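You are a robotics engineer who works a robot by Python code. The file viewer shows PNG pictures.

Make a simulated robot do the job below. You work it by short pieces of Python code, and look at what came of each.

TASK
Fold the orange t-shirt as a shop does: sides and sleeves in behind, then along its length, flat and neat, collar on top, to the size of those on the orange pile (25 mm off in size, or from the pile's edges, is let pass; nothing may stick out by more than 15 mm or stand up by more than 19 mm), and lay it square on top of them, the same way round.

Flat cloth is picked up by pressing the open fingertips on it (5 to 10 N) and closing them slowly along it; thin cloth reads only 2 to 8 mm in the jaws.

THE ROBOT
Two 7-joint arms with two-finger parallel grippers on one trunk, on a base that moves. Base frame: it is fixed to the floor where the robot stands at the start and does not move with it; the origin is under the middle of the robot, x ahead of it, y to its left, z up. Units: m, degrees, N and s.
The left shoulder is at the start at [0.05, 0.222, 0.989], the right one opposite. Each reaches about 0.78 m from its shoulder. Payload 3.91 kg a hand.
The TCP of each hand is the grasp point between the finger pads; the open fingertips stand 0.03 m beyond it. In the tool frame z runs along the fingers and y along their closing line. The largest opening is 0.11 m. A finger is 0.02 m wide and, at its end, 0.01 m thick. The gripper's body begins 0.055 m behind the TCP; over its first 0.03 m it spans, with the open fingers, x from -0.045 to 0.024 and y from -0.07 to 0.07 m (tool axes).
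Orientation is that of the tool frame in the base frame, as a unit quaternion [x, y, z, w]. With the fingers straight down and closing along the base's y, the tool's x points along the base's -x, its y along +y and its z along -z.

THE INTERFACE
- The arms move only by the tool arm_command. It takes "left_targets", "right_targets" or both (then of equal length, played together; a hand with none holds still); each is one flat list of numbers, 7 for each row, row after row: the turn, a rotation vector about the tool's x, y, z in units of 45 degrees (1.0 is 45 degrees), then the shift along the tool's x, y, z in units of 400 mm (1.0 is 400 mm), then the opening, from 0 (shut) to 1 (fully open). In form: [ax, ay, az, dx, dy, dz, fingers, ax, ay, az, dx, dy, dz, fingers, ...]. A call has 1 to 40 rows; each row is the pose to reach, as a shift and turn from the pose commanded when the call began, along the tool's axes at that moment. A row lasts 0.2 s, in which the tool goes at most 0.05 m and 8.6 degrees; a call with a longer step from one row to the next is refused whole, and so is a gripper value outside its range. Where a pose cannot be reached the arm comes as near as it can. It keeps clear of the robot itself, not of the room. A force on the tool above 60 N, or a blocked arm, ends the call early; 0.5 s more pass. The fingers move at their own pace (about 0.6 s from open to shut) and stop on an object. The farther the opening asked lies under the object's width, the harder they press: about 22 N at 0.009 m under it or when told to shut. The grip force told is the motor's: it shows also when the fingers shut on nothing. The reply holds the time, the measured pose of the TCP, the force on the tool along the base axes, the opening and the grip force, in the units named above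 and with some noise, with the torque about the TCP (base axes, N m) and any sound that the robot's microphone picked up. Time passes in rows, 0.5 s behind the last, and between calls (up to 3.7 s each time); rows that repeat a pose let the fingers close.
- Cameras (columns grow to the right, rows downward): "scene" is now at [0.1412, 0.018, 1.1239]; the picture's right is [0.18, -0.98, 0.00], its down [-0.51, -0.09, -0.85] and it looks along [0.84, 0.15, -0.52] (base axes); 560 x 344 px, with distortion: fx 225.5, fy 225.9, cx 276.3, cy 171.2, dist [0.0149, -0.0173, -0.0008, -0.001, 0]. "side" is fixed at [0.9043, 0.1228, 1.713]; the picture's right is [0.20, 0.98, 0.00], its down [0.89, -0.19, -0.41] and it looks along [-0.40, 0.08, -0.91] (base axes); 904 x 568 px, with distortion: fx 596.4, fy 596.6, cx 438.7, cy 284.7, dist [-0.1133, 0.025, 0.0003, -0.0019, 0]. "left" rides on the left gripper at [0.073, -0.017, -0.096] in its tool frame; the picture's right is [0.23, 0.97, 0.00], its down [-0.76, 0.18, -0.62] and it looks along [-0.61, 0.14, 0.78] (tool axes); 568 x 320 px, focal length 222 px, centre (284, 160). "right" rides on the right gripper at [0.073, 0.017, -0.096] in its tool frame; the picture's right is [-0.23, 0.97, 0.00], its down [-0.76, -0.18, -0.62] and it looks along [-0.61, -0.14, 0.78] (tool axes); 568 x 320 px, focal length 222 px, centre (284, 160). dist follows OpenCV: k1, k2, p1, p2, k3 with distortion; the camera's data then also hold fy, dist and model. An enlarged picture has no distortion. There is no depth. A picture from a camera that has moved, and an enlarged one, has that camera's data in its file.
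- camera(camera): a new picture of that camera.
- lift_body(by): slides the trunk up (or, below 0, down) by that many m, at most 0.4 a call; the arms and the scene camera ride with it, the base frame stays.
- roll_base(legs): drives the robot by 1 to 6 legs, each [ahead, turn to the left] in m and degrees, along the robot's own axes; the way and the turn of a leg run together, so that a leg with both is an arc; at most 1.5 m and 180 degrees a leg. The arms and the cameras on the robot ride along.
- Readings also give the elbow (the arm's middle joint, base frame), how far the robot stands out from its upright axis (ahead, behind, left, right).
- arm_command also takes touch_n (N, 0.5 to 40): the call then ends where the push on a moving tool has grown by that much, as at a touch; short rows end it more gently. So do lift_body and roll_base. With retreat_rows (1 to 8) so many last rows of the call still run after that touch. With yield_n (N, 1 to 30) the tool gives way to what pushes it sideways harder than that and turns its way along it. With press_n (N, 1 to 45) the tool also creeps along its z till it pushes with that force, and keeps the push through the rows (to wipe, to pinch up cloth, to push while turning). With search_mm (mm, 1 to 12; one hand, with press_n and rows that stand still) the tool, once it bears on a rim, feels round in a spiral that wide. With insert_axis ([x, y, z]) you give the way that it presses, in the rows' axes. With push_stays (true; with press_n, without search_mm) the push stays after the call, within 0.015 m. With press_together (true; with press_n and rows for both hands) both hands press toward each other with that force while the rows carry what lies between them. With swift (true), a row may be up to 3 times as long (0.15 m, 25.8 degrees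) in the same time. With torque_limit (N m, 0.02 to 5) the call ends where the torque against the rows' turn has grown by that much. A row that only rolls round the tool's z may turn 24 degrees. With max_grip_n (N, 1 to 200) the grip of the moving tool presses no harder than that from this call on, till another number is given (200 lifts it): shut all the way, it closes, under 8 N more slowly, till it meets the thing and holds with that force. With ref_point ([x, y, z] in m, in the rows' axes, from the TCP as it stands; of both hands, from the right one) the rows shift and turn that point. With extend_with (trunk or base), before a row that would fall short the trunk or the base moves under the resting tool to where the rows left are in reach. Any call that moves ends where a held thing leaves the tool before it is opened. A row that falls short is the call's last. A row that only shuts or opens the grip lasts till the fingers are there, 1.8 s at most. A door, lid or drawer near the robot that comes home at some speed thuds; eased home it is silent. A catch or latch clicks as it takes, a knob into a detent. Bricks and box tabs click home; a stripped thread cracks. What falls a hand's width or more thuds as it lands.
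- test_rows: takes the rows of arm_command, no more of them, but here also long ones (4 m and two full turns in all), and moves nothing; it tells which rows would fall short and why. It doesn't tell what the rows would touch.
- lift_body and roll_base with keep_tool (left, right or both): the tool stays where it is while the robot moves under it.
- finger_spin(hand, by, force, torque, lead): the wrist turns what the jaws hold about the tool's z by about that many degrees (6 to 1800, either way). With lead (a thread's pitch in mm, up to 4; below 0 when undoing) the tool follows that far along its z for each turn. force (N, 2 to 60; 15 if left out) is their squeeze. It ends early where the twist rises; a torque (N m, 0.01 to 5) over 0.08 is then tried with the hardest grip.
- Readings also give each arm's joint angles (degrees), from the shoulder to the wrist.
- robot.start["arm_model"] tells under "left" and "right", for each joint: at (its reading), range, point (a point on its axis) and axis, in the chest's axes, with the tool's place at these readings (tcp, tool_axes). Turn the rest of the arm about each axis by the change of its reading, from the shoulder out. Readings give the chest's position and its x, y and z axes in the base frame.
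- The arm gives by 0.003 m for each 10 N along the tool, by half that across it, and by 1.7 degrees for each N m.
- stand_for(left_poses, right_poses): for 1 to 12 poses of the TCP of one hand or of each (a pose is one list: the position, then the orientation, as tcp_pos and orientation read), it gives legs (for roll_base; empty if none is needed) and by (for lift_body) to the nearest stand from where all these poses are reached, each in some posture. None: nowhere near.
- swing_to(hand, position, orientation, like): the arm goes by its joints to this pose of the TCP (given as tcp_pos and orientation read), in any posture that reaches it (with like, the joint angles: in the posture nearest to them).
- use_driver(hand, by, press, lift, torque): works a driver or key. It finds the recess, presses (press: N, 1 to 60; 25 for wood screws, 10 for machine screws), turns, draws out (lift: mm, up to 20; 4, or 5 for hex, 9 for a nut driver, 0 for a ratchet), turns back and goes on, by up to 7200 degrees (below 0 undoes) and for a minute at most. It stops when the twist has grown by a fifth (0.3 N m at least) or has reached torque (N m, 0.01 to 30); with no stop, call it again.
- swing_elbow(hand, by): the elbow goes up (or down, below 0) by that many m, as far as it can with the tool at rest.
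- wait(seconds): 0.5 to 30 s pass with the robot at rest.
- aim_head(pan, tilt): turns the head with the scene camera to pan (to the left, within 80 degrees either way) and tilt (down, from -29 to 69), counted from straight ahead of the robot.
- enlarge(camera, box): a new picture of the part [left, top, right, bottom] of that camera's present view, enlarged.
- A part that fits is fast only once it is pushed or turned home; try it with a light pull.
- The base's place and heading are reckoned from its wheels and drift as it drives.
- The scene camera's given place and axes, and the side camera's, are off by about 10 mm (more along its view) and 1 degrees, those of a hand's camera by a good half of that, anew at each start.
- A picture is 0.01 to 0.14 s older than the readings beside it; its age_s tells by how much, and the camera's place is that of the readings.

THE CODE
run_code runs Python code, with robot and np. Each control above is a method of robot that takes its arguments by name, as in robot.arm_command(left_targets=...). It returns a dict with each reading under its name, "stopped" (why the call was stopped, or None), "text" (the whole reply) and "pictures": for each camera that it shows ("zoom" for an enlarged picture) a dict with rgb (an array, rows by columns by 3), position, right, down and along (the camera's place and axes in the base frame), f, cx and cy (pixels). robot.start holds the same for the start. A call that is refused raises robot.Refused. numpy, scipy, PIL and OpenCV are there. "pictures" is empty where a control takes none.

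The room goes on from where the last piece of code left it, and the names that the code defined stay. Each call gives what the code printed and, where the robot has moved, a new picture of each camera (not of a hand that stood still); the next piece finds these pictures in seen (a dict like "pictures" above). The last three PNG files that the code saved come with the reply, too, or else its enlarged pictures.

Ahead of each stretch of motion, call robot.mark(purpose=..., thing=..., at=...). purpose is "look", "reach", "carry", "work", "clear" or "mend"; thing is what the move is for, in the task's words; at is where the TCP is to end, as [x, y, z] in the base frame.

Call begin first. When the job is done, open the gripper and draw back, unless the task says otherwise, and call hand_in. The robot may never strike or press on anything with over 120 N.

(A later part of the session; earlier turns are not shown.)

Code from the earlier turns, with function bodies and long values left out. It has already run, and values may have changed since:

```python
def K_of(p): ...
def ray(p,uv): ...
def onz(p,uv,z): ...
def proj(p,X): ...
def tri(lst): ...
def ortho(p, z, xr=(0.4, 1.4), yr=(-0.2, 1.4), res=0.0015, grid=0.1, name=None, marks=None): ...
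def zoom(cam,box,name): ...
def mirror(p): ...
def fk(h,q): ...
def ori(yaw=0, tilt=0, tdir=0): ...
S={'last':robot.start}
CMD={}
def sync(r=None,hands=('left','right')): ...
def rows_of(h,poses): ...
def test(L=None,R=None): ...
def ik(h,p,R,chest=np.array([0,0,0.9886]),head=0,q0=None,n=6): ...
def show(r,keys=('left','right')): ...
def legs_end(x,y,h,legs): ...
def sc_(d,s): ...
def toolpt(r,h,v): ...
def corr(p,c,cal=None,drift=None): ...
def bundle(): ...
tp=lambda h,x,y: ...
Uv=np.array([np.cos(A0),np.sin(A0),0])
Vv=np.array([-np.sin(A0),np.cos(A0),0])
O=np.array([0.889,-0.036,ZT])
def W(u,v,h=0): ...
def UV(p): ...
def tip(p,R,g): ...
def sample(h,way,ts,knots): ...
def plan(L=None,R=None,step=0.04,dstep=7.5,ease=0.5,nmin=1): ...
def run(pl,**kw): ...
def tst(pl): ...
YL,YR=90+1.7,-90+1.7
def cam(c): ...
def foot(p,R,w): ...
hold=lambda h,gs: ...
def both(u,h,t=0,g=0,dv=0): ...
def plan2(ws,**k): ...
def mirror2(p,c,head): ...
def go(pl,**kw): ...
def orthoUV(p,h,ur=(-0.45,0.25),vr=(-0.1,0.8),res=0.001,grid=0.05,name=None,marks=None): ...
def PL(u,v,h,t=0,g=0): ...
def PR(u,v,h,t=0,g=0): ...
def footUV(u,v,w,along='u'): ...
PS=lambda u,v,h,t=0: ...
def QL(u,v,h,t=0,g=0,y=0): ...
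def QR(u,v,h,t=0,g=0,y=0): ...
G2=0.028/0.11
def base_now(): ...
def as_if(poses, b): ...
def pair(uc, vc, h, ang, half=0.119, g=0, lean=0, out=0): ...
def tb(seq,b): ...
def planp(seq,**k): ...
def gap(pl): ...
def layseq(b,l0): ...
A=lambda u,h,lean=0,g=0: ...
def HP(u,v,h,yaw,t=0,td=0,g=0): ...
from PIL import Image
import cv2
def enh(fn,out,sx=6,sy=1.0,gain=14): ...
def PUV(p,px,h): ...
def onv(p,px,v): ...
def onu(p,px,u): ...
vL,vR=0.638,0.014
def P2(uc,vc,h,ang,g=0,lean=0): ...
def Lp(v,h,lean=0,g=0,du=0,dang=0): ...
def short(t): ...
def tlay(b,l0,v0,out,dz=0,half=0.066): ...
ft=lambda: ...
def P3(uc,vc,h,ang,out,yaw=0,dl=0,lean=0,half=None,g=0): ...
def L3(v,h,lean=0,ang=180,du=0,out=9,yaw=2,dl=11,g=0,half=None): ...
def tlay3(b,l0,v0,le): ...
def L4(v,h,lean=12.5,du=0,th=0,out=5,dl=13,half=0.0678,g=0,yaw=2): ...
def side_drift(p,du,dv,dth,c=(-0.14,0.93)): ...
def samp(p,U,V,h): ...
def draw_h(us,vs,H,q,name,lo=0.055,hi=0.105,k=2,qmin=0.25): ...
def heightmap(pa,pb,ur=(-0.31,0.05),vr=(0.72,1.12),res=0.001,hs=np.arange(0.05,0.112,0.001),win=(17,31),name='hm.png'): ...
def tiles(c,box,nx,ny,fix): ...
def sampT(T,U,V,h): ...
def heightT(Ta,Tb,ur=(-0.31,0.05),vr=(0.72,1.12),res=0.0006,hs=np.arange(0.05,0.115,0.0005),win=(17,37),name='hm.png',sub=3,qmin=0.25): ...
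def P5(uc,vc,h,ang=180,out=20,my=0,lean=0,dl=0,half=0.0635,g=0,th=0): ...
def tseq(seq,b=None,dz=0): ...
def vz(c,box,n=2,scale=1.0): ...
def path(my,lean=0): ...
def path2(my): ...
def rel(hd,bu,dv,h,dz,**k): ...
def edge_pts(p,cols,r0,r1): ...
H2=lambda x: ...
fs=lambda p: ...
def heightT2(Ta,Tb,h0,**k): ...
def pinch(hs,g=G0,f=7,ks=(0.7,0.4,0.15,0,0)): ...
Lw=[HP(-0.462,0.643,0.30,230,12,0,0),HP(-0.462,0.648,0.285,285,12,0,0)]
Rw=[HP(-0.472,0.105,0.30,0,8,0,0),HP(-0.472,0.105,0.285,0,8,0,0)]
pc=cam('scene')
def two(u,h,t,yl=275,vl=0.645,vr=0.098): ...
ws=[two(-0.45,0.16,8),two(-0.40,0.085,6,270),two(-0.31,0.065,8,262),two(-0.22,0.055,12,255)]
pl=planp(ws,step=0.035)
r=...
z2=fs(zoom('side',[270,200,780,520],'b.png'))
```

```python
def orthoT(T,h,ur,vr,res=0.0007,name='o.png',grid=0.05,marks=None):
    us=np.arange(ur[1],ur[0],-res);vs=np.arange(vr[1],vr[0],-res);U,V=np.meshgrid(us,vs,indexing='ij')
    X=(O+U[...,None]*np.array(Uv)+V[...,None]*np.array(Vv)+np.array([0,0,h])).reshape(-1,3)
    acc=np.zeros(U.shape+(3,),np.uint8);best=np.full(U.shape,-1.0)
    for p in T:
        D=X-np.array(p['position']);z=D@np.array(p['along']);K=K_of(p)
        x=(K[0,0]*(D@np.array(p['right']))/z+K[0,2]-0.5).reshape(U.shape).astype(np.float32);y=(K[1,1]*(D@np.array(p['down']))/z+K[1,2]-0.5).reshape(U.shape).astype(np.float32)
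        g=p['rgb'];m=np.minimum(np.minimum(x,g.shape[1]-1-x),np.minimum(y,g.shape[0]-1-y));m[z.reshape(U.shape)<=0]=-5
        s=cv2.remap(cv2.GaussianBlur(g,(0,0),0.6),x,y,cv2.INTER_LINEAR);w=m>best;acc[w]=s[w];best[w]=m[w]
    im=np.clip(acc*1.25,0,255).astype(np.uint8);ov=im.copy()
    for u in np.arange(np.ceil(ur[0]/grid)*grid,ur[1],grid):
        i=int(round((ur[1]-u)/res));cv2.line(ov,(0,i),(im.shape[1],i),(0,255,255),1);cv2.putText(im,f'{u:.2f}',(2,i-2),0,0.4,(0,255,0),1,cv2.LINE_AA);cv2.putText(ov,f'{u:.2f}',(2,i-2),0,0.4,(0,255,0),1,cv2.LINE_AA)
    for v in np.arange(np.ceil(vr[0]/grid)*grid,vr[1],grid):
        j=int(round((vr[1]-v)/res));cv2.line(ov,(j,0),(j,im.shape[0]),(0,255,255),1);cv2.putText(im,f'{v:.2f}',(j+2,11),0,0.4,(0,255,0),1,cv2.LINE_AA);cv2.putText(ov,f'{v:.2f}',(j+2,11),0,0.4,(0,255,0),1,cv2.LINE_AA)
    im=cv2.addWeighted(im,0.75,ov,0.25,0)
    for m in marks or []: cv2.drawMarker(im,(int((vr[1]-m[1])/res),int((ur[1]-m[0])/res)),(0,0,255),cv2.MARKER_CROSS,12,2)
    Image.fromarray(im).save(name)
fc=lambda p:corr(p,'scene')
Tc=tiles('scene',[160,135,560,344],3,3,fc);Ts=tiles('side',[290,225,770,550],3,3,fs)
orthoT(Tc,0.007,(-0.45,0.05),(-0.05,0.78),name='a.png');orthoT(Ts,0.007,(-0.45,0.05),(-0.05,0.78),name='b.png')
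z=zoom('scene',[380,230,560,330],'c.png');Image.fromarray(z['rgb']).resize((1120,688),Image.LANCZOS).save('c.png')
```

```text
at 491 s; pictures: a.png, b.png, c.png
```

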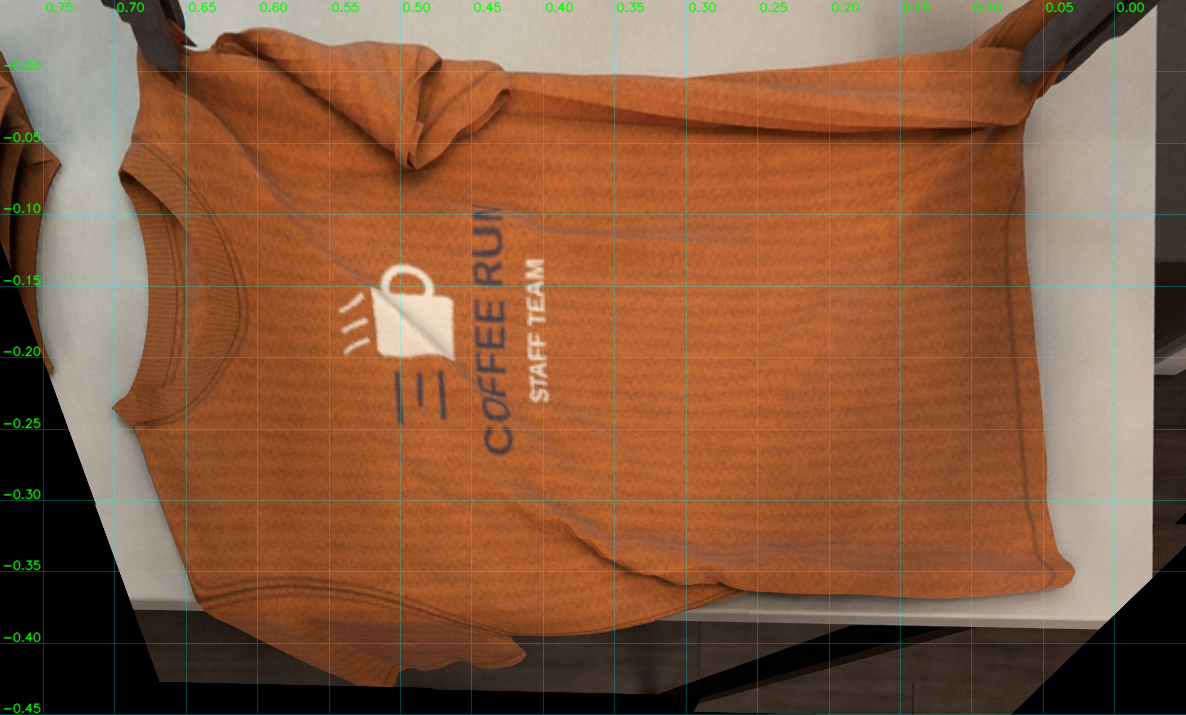

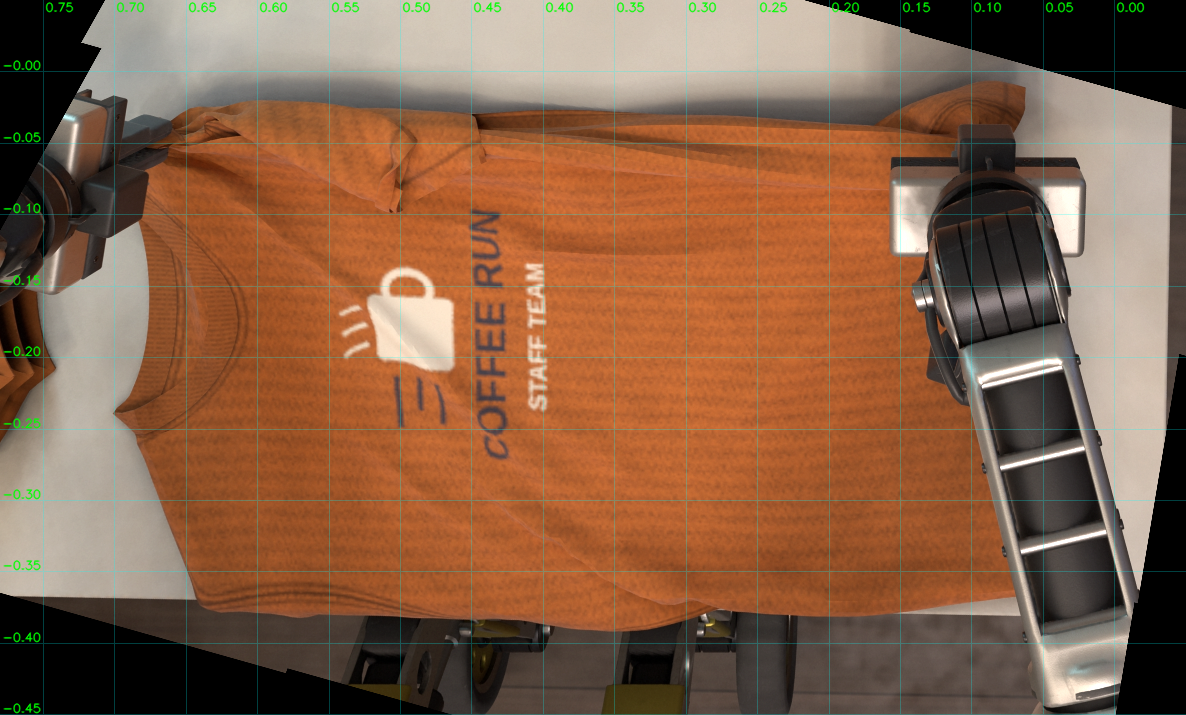

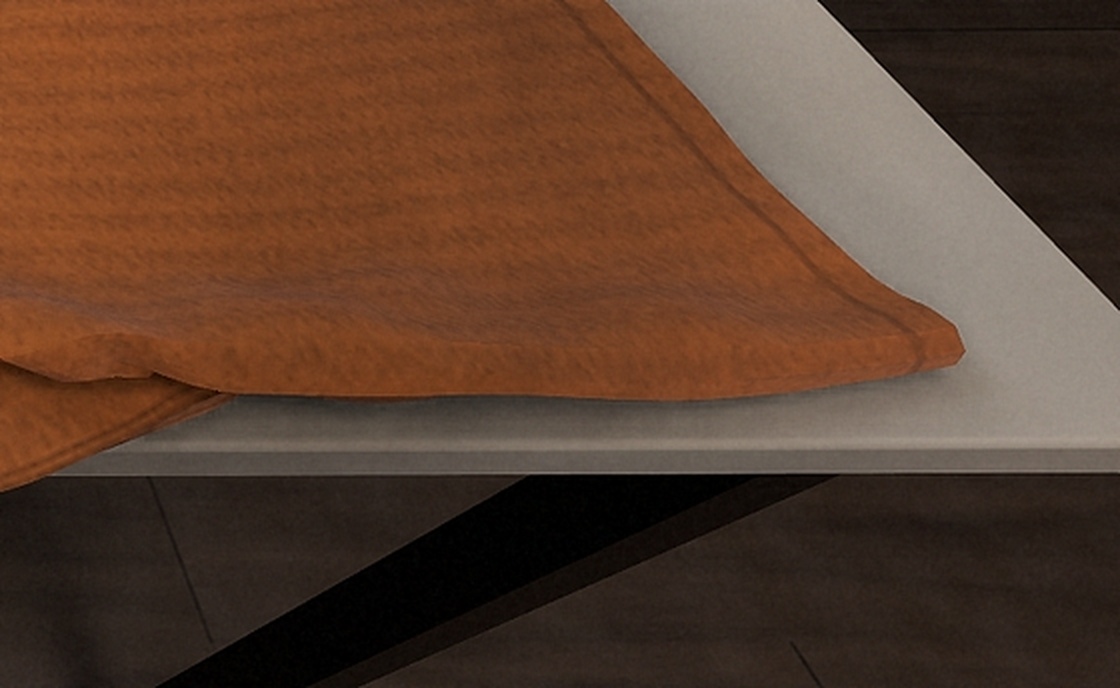

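```python
import linecache
ks=sorted([k for k in linecache.cache if k.startswith('code')],key=lambda k:int(k[4:]))
print(len(ks),ks[:3],ks[-3:]);print(YL,YR,vL,vR)
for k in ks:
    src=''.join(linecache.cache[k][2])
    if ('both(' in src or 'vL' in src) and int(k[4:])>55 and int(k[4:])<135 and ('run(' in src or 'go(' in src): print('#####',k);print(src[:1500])
```

```text
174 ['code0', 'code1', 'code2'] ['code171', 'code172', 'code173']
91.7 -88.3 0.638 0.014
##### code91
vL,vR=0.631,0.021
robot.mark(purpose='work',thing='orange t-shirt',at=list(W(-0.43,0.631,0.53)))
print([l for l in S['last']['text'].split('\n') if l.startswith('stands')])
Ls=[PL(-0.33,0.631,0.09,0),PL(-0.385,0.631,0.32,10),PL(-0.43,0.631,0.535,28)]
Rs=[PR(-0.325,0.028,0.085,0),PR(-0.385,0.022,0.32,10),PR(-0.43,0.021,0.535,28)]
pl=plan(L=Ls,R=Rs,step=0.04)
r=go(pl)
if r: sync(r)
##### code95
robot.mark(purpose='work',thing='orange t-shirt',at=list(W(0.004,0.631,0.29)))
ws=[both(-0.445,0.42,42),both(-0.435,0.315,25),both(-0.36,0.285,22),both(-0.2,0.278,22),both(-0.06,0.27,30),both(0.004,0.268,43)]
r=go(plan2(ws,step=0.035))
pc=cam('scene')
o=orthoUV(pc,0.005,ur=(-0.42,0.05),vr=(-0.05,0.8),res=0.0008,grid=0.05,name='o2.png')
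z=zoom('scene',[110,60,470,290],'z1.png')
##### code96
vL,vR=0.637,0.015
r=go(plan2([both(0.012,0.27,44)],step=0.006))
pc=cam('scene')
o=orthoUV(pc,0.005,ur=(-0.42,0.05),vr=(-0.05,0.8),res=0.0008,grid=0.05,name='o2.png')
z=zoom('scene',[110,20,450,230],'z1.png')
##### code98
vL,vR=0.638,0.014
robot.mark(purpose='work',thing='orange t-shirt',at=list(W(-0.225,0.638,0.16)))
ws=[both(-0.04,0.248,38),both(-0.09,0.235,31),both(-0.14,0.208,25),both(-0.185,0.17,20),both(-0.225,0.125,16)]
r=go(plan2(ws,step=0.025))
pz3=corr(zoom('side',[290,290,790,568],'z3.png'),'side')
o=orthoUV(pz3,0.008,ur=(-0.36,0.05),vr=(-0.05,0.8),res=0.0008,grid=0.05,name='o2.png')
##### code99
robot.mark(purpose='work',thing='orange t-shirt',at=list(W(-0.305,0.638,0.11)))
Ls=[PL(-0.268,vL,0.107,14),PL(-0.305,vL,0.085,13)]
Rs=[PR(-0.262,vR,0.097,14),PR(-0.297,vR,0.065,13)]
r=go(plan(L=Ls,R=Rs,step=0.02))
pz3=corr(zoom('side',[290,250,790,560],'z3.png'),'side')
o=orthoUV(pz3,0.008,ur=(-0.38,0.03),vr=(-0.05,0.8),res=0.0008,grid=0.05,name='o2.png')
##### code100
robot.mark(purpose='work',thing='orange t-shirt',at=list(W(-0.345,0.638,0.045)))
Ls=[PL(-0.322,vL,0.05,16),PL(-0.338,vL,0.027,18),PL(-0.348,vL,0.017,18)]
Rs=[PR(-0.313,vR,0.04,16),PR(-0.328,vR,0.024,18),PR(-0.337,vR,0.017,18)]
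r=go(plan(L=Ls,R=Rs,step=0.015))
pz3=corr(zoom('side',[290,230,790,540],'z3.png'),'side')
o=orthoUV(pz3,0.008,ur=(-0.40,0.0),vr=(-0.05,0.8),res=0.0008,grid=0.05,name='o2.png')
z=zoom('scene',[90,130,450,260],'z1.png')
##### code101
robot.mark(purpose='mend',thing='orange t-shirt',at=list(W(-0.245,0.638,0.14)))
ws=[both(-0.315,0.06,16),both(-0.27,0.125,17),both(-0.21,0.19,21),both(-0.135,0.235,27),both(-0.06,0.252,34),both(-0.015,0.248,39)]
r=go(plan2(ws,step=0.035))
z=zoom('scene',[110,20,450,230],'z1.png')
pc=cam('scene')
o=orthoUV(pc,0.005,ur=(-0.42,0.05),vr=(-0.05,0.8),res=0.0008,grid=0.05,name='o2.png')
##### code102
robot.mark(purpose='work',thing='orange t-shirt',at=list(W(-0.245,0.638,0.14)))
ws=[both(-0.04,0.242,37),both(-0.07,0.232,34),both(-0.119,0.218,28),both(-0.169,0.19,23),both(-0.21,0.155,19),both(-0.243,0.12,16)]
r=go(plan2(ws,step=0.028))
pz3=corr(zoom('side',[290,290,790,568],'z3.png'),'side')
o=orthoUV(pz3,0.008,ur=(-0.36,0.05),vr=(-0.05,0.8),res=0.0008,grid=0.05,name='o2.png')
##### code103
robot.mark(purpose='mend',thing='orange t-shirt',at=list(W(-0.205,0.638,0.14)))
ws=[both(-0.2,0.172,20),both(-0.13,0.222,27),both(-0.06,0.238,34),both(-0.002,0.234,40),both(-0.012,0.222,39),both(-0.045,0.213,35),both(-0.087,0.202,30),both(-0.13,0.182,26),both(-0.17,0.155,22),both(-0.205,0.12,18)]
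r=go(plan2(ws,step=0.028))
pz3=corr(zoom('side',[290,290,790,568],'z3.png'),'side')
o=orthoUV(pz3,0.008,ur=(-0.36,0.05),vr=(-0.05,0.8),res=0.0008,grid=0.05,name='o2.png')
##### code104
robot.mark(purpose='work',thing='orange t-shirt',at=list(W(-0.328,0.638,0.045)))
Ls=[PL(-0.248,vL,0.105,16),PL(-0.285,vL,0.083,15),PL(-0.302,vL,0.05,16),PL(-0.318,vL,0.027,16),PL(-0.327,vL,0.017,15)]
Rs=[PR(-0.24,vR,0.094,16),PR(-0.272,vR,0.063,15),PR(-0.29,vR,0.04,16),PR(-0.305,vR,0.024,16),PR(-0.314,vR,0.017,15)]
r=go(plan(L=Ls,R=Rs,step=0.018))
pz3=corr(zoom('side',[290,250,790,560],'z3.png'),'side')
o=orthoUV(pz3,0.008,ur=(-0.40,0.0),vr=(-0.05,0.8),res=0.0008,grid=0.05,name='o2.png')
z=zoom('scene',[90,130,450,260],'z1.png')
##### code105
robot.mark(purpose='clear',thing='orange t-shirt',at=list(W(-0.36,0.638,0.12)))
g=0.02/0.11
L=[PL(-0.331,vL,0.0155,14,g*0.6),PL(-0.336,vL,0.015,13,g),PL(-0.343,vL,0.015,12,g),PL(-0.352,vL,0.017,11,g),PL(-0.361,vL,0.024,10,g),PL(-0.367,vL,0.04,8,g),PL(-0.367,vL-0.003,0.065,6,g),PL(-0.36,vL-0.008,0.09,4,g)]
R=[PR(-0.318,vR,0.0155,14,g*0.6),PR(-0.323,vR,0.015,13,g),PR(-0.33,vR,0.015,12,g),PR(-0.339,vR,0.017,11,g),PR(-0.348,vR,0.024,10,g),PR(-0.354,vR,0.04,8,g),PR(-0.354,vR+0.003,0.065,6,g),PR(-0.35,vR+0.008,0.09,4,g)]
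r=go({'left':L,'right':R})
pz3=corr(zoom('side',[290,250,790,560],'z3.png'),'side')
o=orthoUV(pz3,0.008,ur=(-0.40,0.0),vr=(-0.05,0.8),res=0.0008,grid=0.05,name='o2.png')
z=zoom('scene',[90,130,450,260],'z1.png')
at 491 s; pictures: none, as the robot has not moved
```

```python
robot.mark(purpose='mend',thing='orange t-shirt',at=[float(x) for x in W(-0.19,0.105,0.036)])
gs=0.013/0.11
a=plan(R=[HP(-0.04,0.098,0.035,0,12,0,0)],step=0.02)['right']
a+=[HP(-0.04,0.098,0.035,0,12,0,G2)]*2
r=go({'right':a})
r=go(plan(R=[HP(-0.055,0.098,0.085,-10,10,0,G2),HP(-0.17,0.102,0.075,-60,4,0,gs),HP(-0.245,0.105,0.035,-90,0,0,gs),HP(-0.25,0.105,0.0085,-90,0,0,gs)],step=0.035,dstep=8))
r=run({'right':hold('right',[gs]*5)},press_n=5);ft()
h0=UV(CMD['right'][0])[2]-0.03
r=go(plan(R=[HP(-0.371,0.105,h0,-90,0,0,gs)],step=0.022))
z=zoom('scene',[380,230,560,344],'c.png');Image.fromarray(z['rgb']).resize((1120,688),Image.LANCZOS).save('c.png')
```

```text
t 492.6 stopped: None | base [0.2505, 0.4308, 2.1] chest [0.2507, 0.4335, 1.0703]
  right [0.8394, 0.0606, 0.841] F [0.0, -0.5, -0.4] w 0.0281 g 0.1 q [100.3, 48.1, -118.6, 64.3, -77.2, 62.7, -166.2]
   ["right joints allow a turn about the tool's z of: [340.0, 0.0]", 'stops so far: 2']
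t 496.3 stopped: None | base [0.2505, 0.4308, 2.1] chest [0.2508, 0.4335, 1.07]
  right [0.6352, 0.0609, 0.8147] F [0.3, 0.7, 1.1] w 0.0139 g 0.0 q [109.1, 78.5, -124.3, 110.5, -91.9, 74.2, -58.7]
   ["right joints allow a turn about the tool's z of: [230.0, -110.0]", 'stops so far: 2']
t 497.6 stopped: None | base [0.2505, 0.4308, 2.1] chest [0.2505, 0.4337, 1.07]
  right [0.6358, 0.0613, 0.8129] F [0.6, -0.9, 4.9] w 0.0109 g 0.8 q [108.8, 78.3, -124.3, 110.4, -92.1, 73.6, -58.6]
  synced right [-0.0002 -0.0002 -0.0026]
   ["right joints allow a turn about the tool's z of: [230.0, -110.0]", 'stops so far: 2']
[array([-0.0381,  0.6446,  0.0544]), array([-0.2501,  0.1048,  0.0059])]
t 499.5 stopped: None | base [0.2505, 0.4308, 2.1] chest [0.2507, 0.4336, 1.07]
  right [0.5144, 0.0582, 0.8128] F [3.2, 0.9, 2.4] w 0.0109 g 0.5 q [106.3, 104.7, -120.0, 133.9, -102.9, 82.3, -58.8]
   ["right joints allow a turn about the tool's z of: [230.0, -110.0]", 'stops so far: 2']
at 500 s; pictures: scene, right, side, c.png
```

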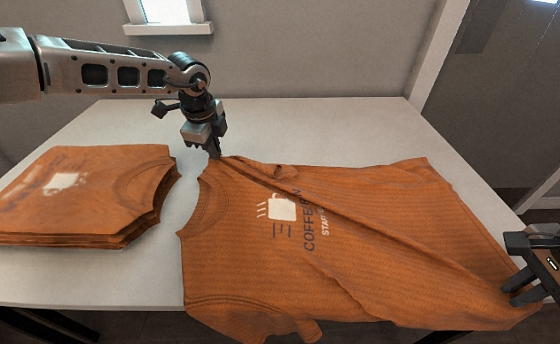

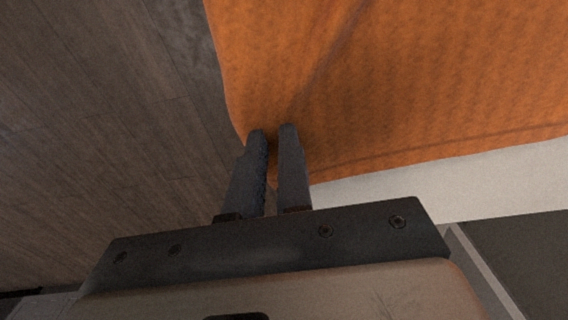

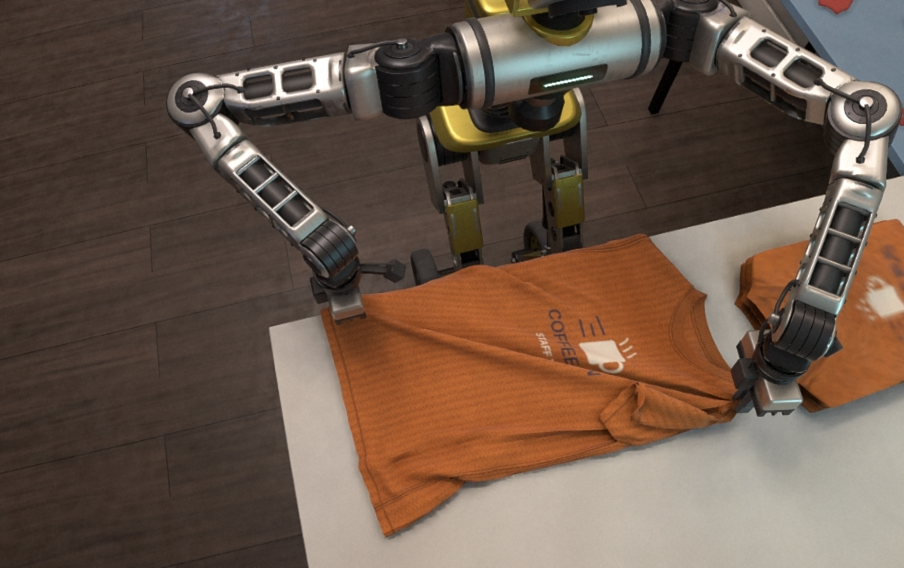

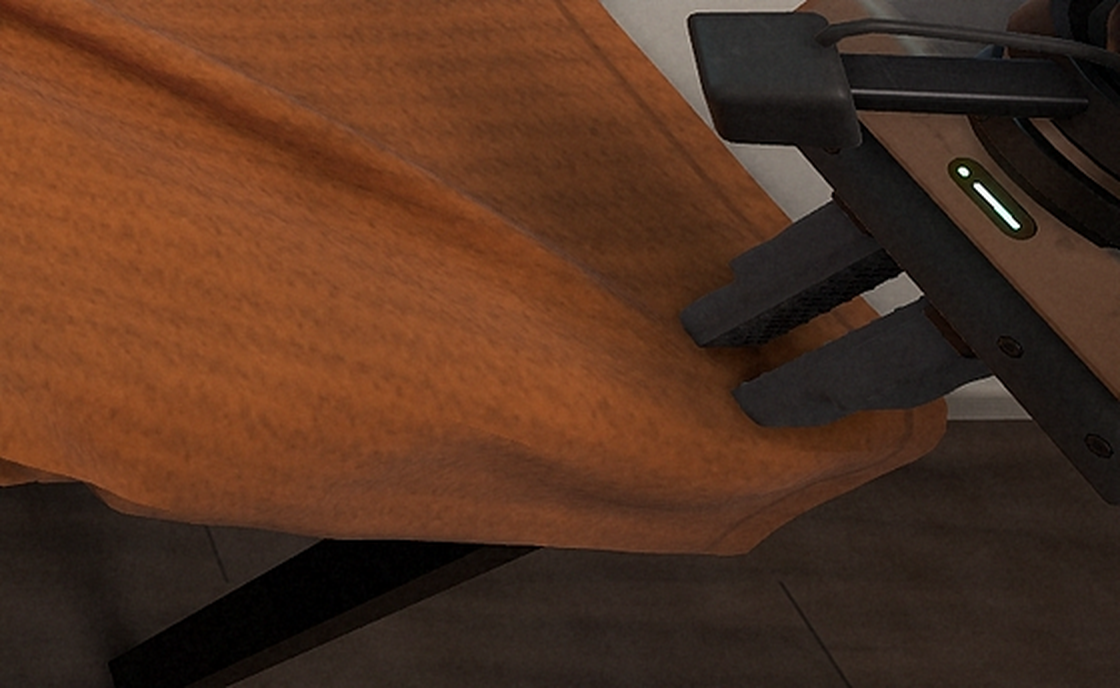

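```python
z=corr(z,'scene')
for px in[(745,553),(500,545),(300,533),(120,510),(940,445)]: print(px,[onu(z,H2(px),u) for u in(-0.385,-0.40,-0.42)])
pr=cam('right');Image.fromarray(pr['rgb']).resize((1136,640)).save('a.png')
zz=zoom('scene',[380,290,560,344],'b.png')
```

```text
(745, 553) [array([-0.385, -0.018, -0.185]), array([-0.4  ,  0.052, -0.103]), array([-0.42 ,  0.145,  0.007])]
(500, 545) [array([-0.385,  0.097, -0.159]), array([-0.4  ,  0.151, -0.08 ]), array([-0.42 ,  0.224,  0.024])]
(300, 533) [array([-0.385,  0.189, -0.131]), array([-0.4  ,  0.231, -0.056]), array([-0.42 ,  0.286,  0.043])]
(120, 510) [array([-0.385,  0.271, -0.09 ]), array([-0.4  ,  0.302, -0.021]), array([-0.42 ,  0.342,  0.071])]
(940, 445) [array([-0.385,  0.023, -0.037]), array([-0.4  ,  0.087,  0.025]), array([-0.42 ,  0.173,  0.107])]
at 500 s; pictures: a.png, b.png
```

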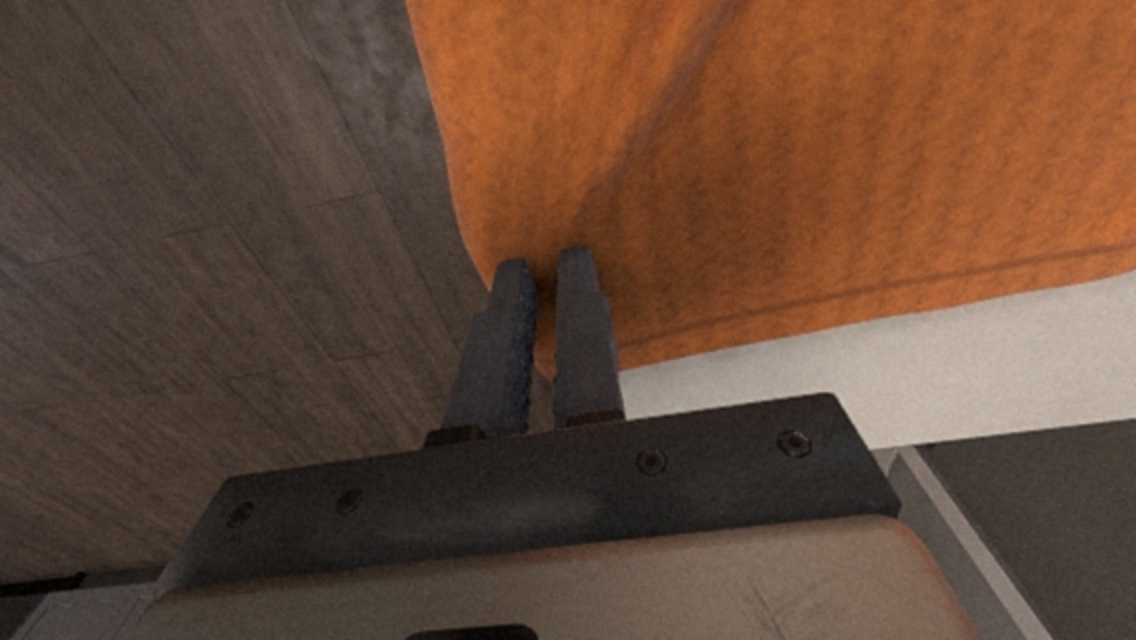

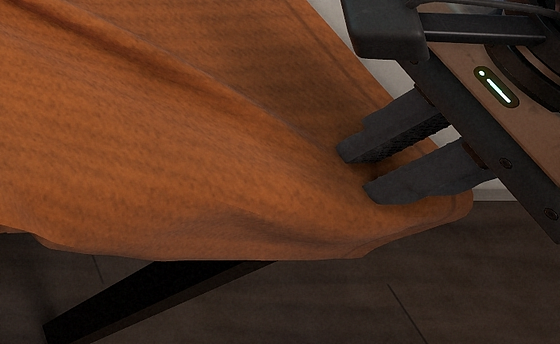

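```python
r=go(plan(R=[HP(-0.195,0.10,h0,-90,0,0,gs)],step=0.022))
Tc=tiles('scene',[160,135,560,344],3,3,fc)
orthoT(Tc,0.007,(-0.45,0.05),(-0.05,0.78),name='a.png')
z=zoom('scene',[380,210,560,330],'c.png');Image.fromarray(z['rgb']).resize((1120,688),Image.LANCZOS).save('c.png')
```

```text
t 501.9 stopped: None | base [0.2505, 0.4308, 2.1] chest [0.2504, 0.4337, 1.07]
  right [0.6894, 0.0583, 0.8129] F [-1.5, 0.4, 4.5] w 0.0132 g 0.1 q [103.3, 68.9, -119.7, 96.9, -86.9, 72.5, -63.7]
   ["right joints allow a turn about the tool's z of: [230.0, -100.0]", 'stops so far: 2']
at 503 s; pictures: scene, right, side, a.png, c.png
```

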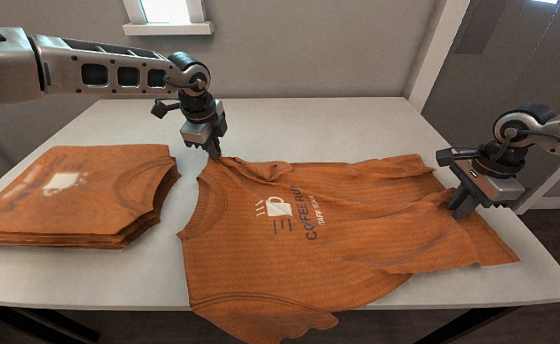

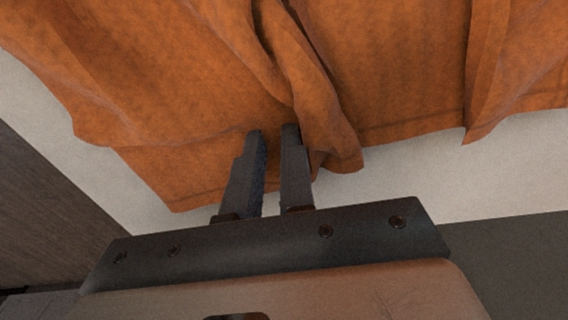

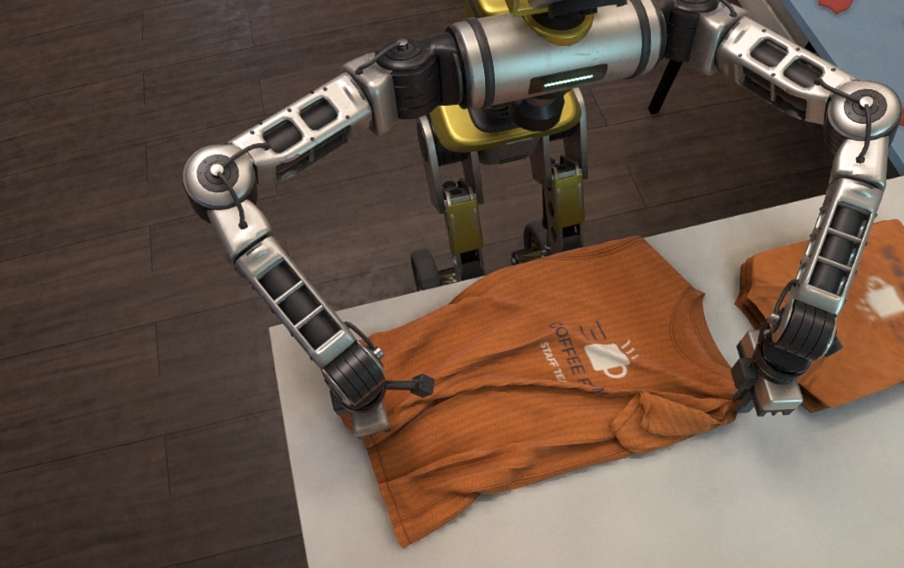

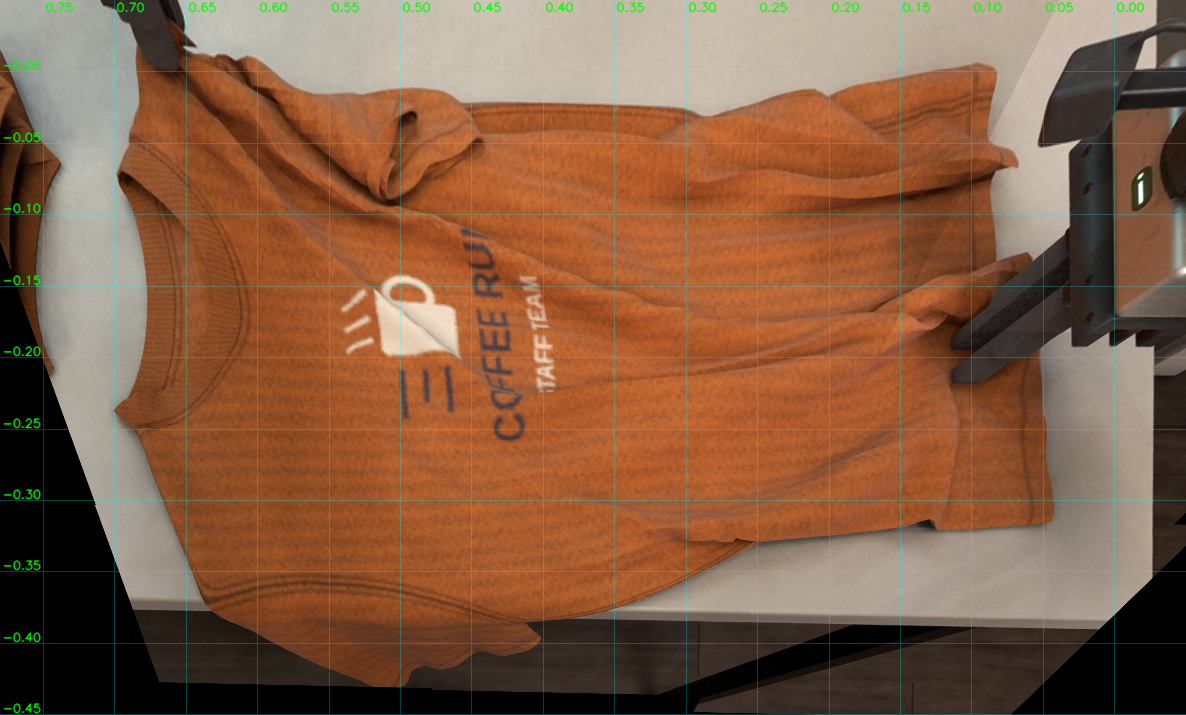

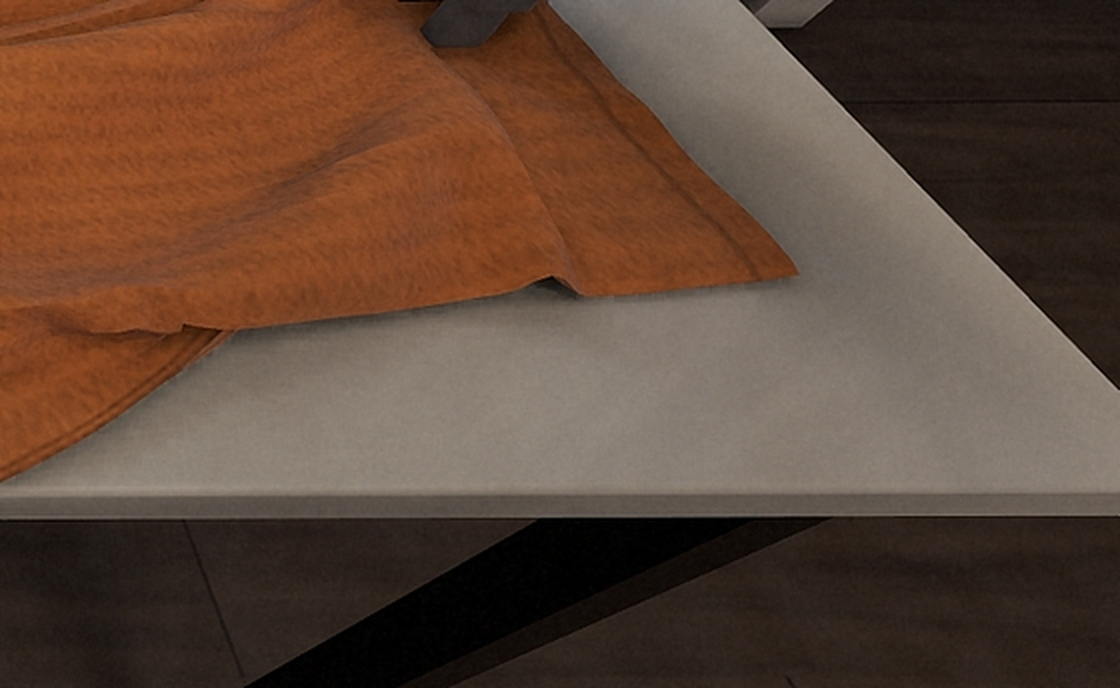

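```python
za=fs(zoom('side',[365,470,485,560],'a.png'))
orthoT([za],0.006,(-0.14,0.04),(0.04,0.30),res=0.00025,grid=0.02,name='a.png')
zb=fc(robot.enlarge(camera='scene',box=[350,140,450,190])['pictures']['zoom'])
Image.fromarray(zb['rgb']).resize((1120,688),Image.LANCZOS).save('b.png')
orthoT([zb],0.006,(-0.14,0.04),(0.04,0.30),res=0.00025,grid=0.02,name='c.png')
```

```text
at 503 s; pictures: a.png, b.png, c.png
```

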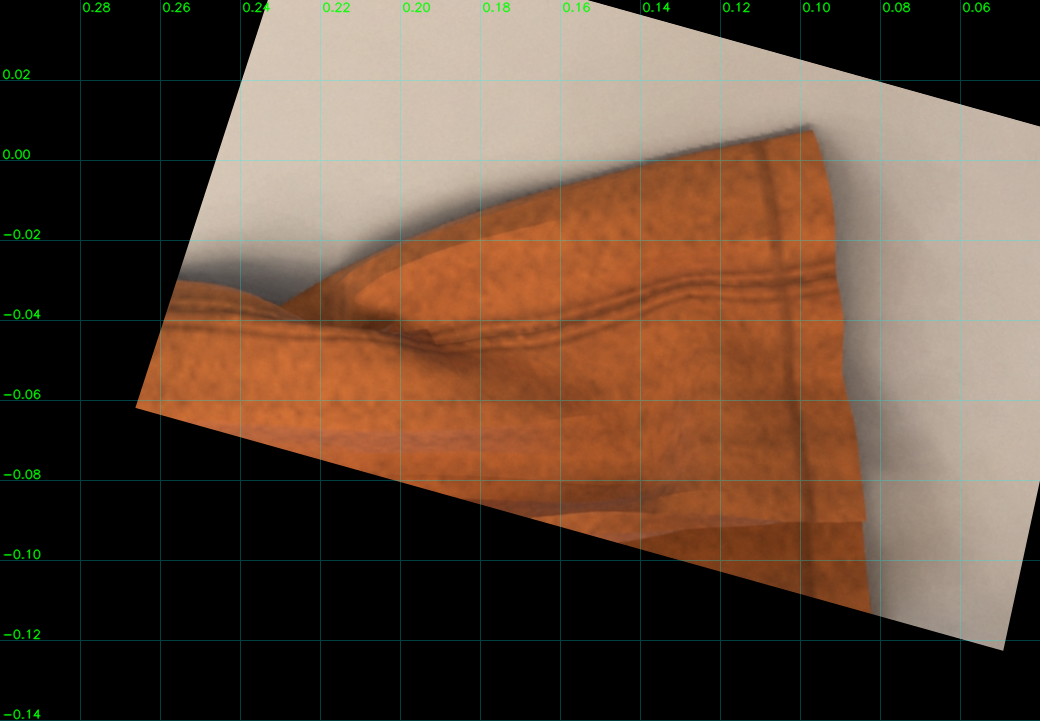

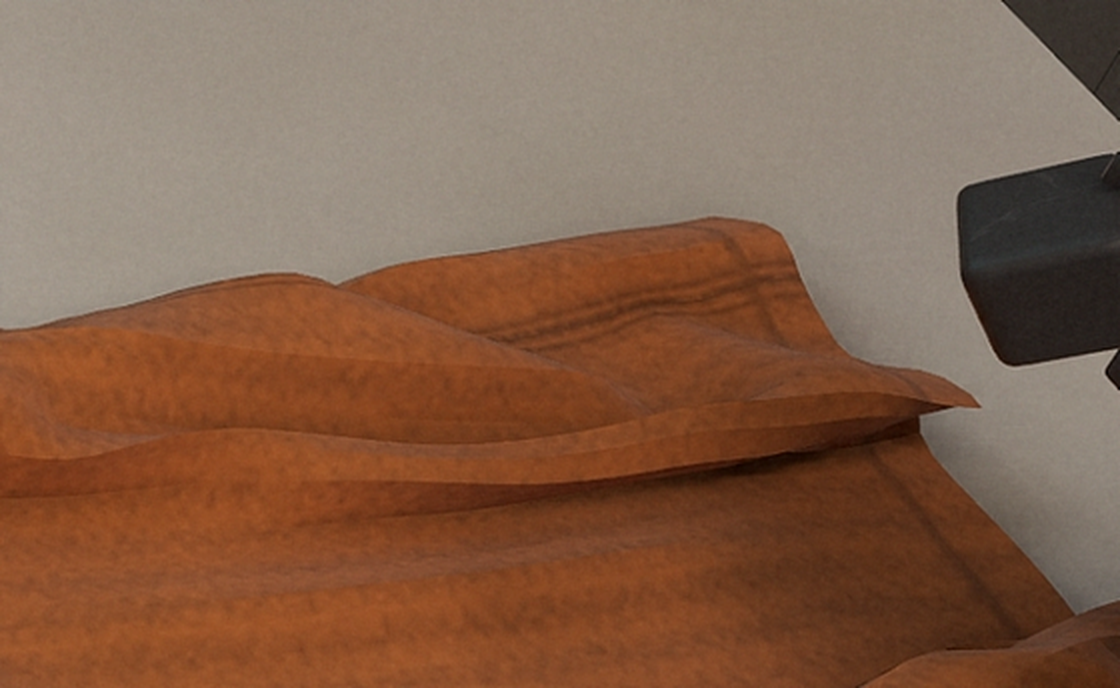

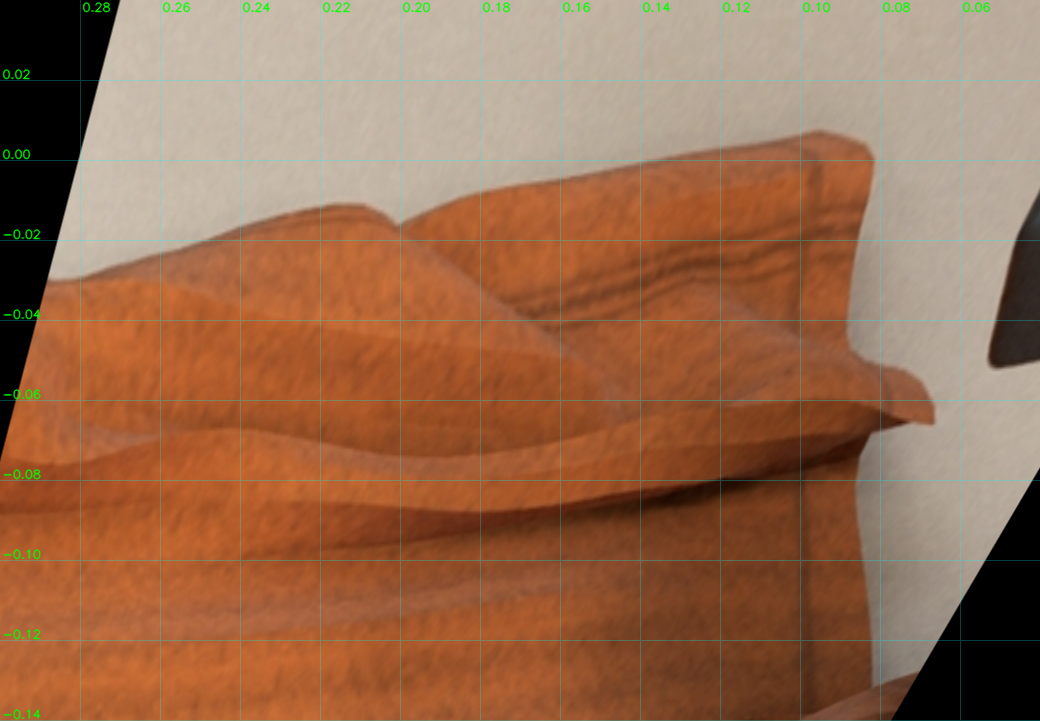

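```python
robot.mark(purpose='mend',thing='orange t-shirt',at=[float(x) for x in W(-0.17,0.10,0.05)])
r=go(plan(R=[HP(-0.197,0.10,0.035,-90,0,0,gs),HP(-0.175,0.09,0.065,-90,0,0,0.035/0.11)],step=0.025))
pr=cam('right');Image.fromarray(pr['rgb']).resize((1136,640),Image.LANCZOS).save('a.png')
zb=fc(robot.enlarge(camera='scene',box=[400,165,500,235])['pictures']['zoom'])
Image.fromarray(zb['rgb']).resize((1120,688),Image.LANCZOS).save('b.png')
zr=corr(robot.enlarge(camera='right',box=[180,0,400,130])['pictures']['zoom'],'right');Image.fromarray(zr['rgb']).resize((1136,640),Image.LANCZOS).save('c.png')
```

```text
t 504.8 stopped: None | base [0.2505, 0.4308, 2.1] chest [0.2508, 0.4335, 1.07]
  right [0.7104, 0.0484, 0.8696] F [0.2, 0.0, 0.7] w 0.0347 g 0.1 q [107.9, 67.6, -115.3, 92.1, -83.3, 81.1, -67.5]
   ["right joints allow a turn about the tool's z of: [240.0, -100.0]", 'stops so far: 2']
at 505 s; pictures: scene, right, side, a.png, b.png, c.png
```

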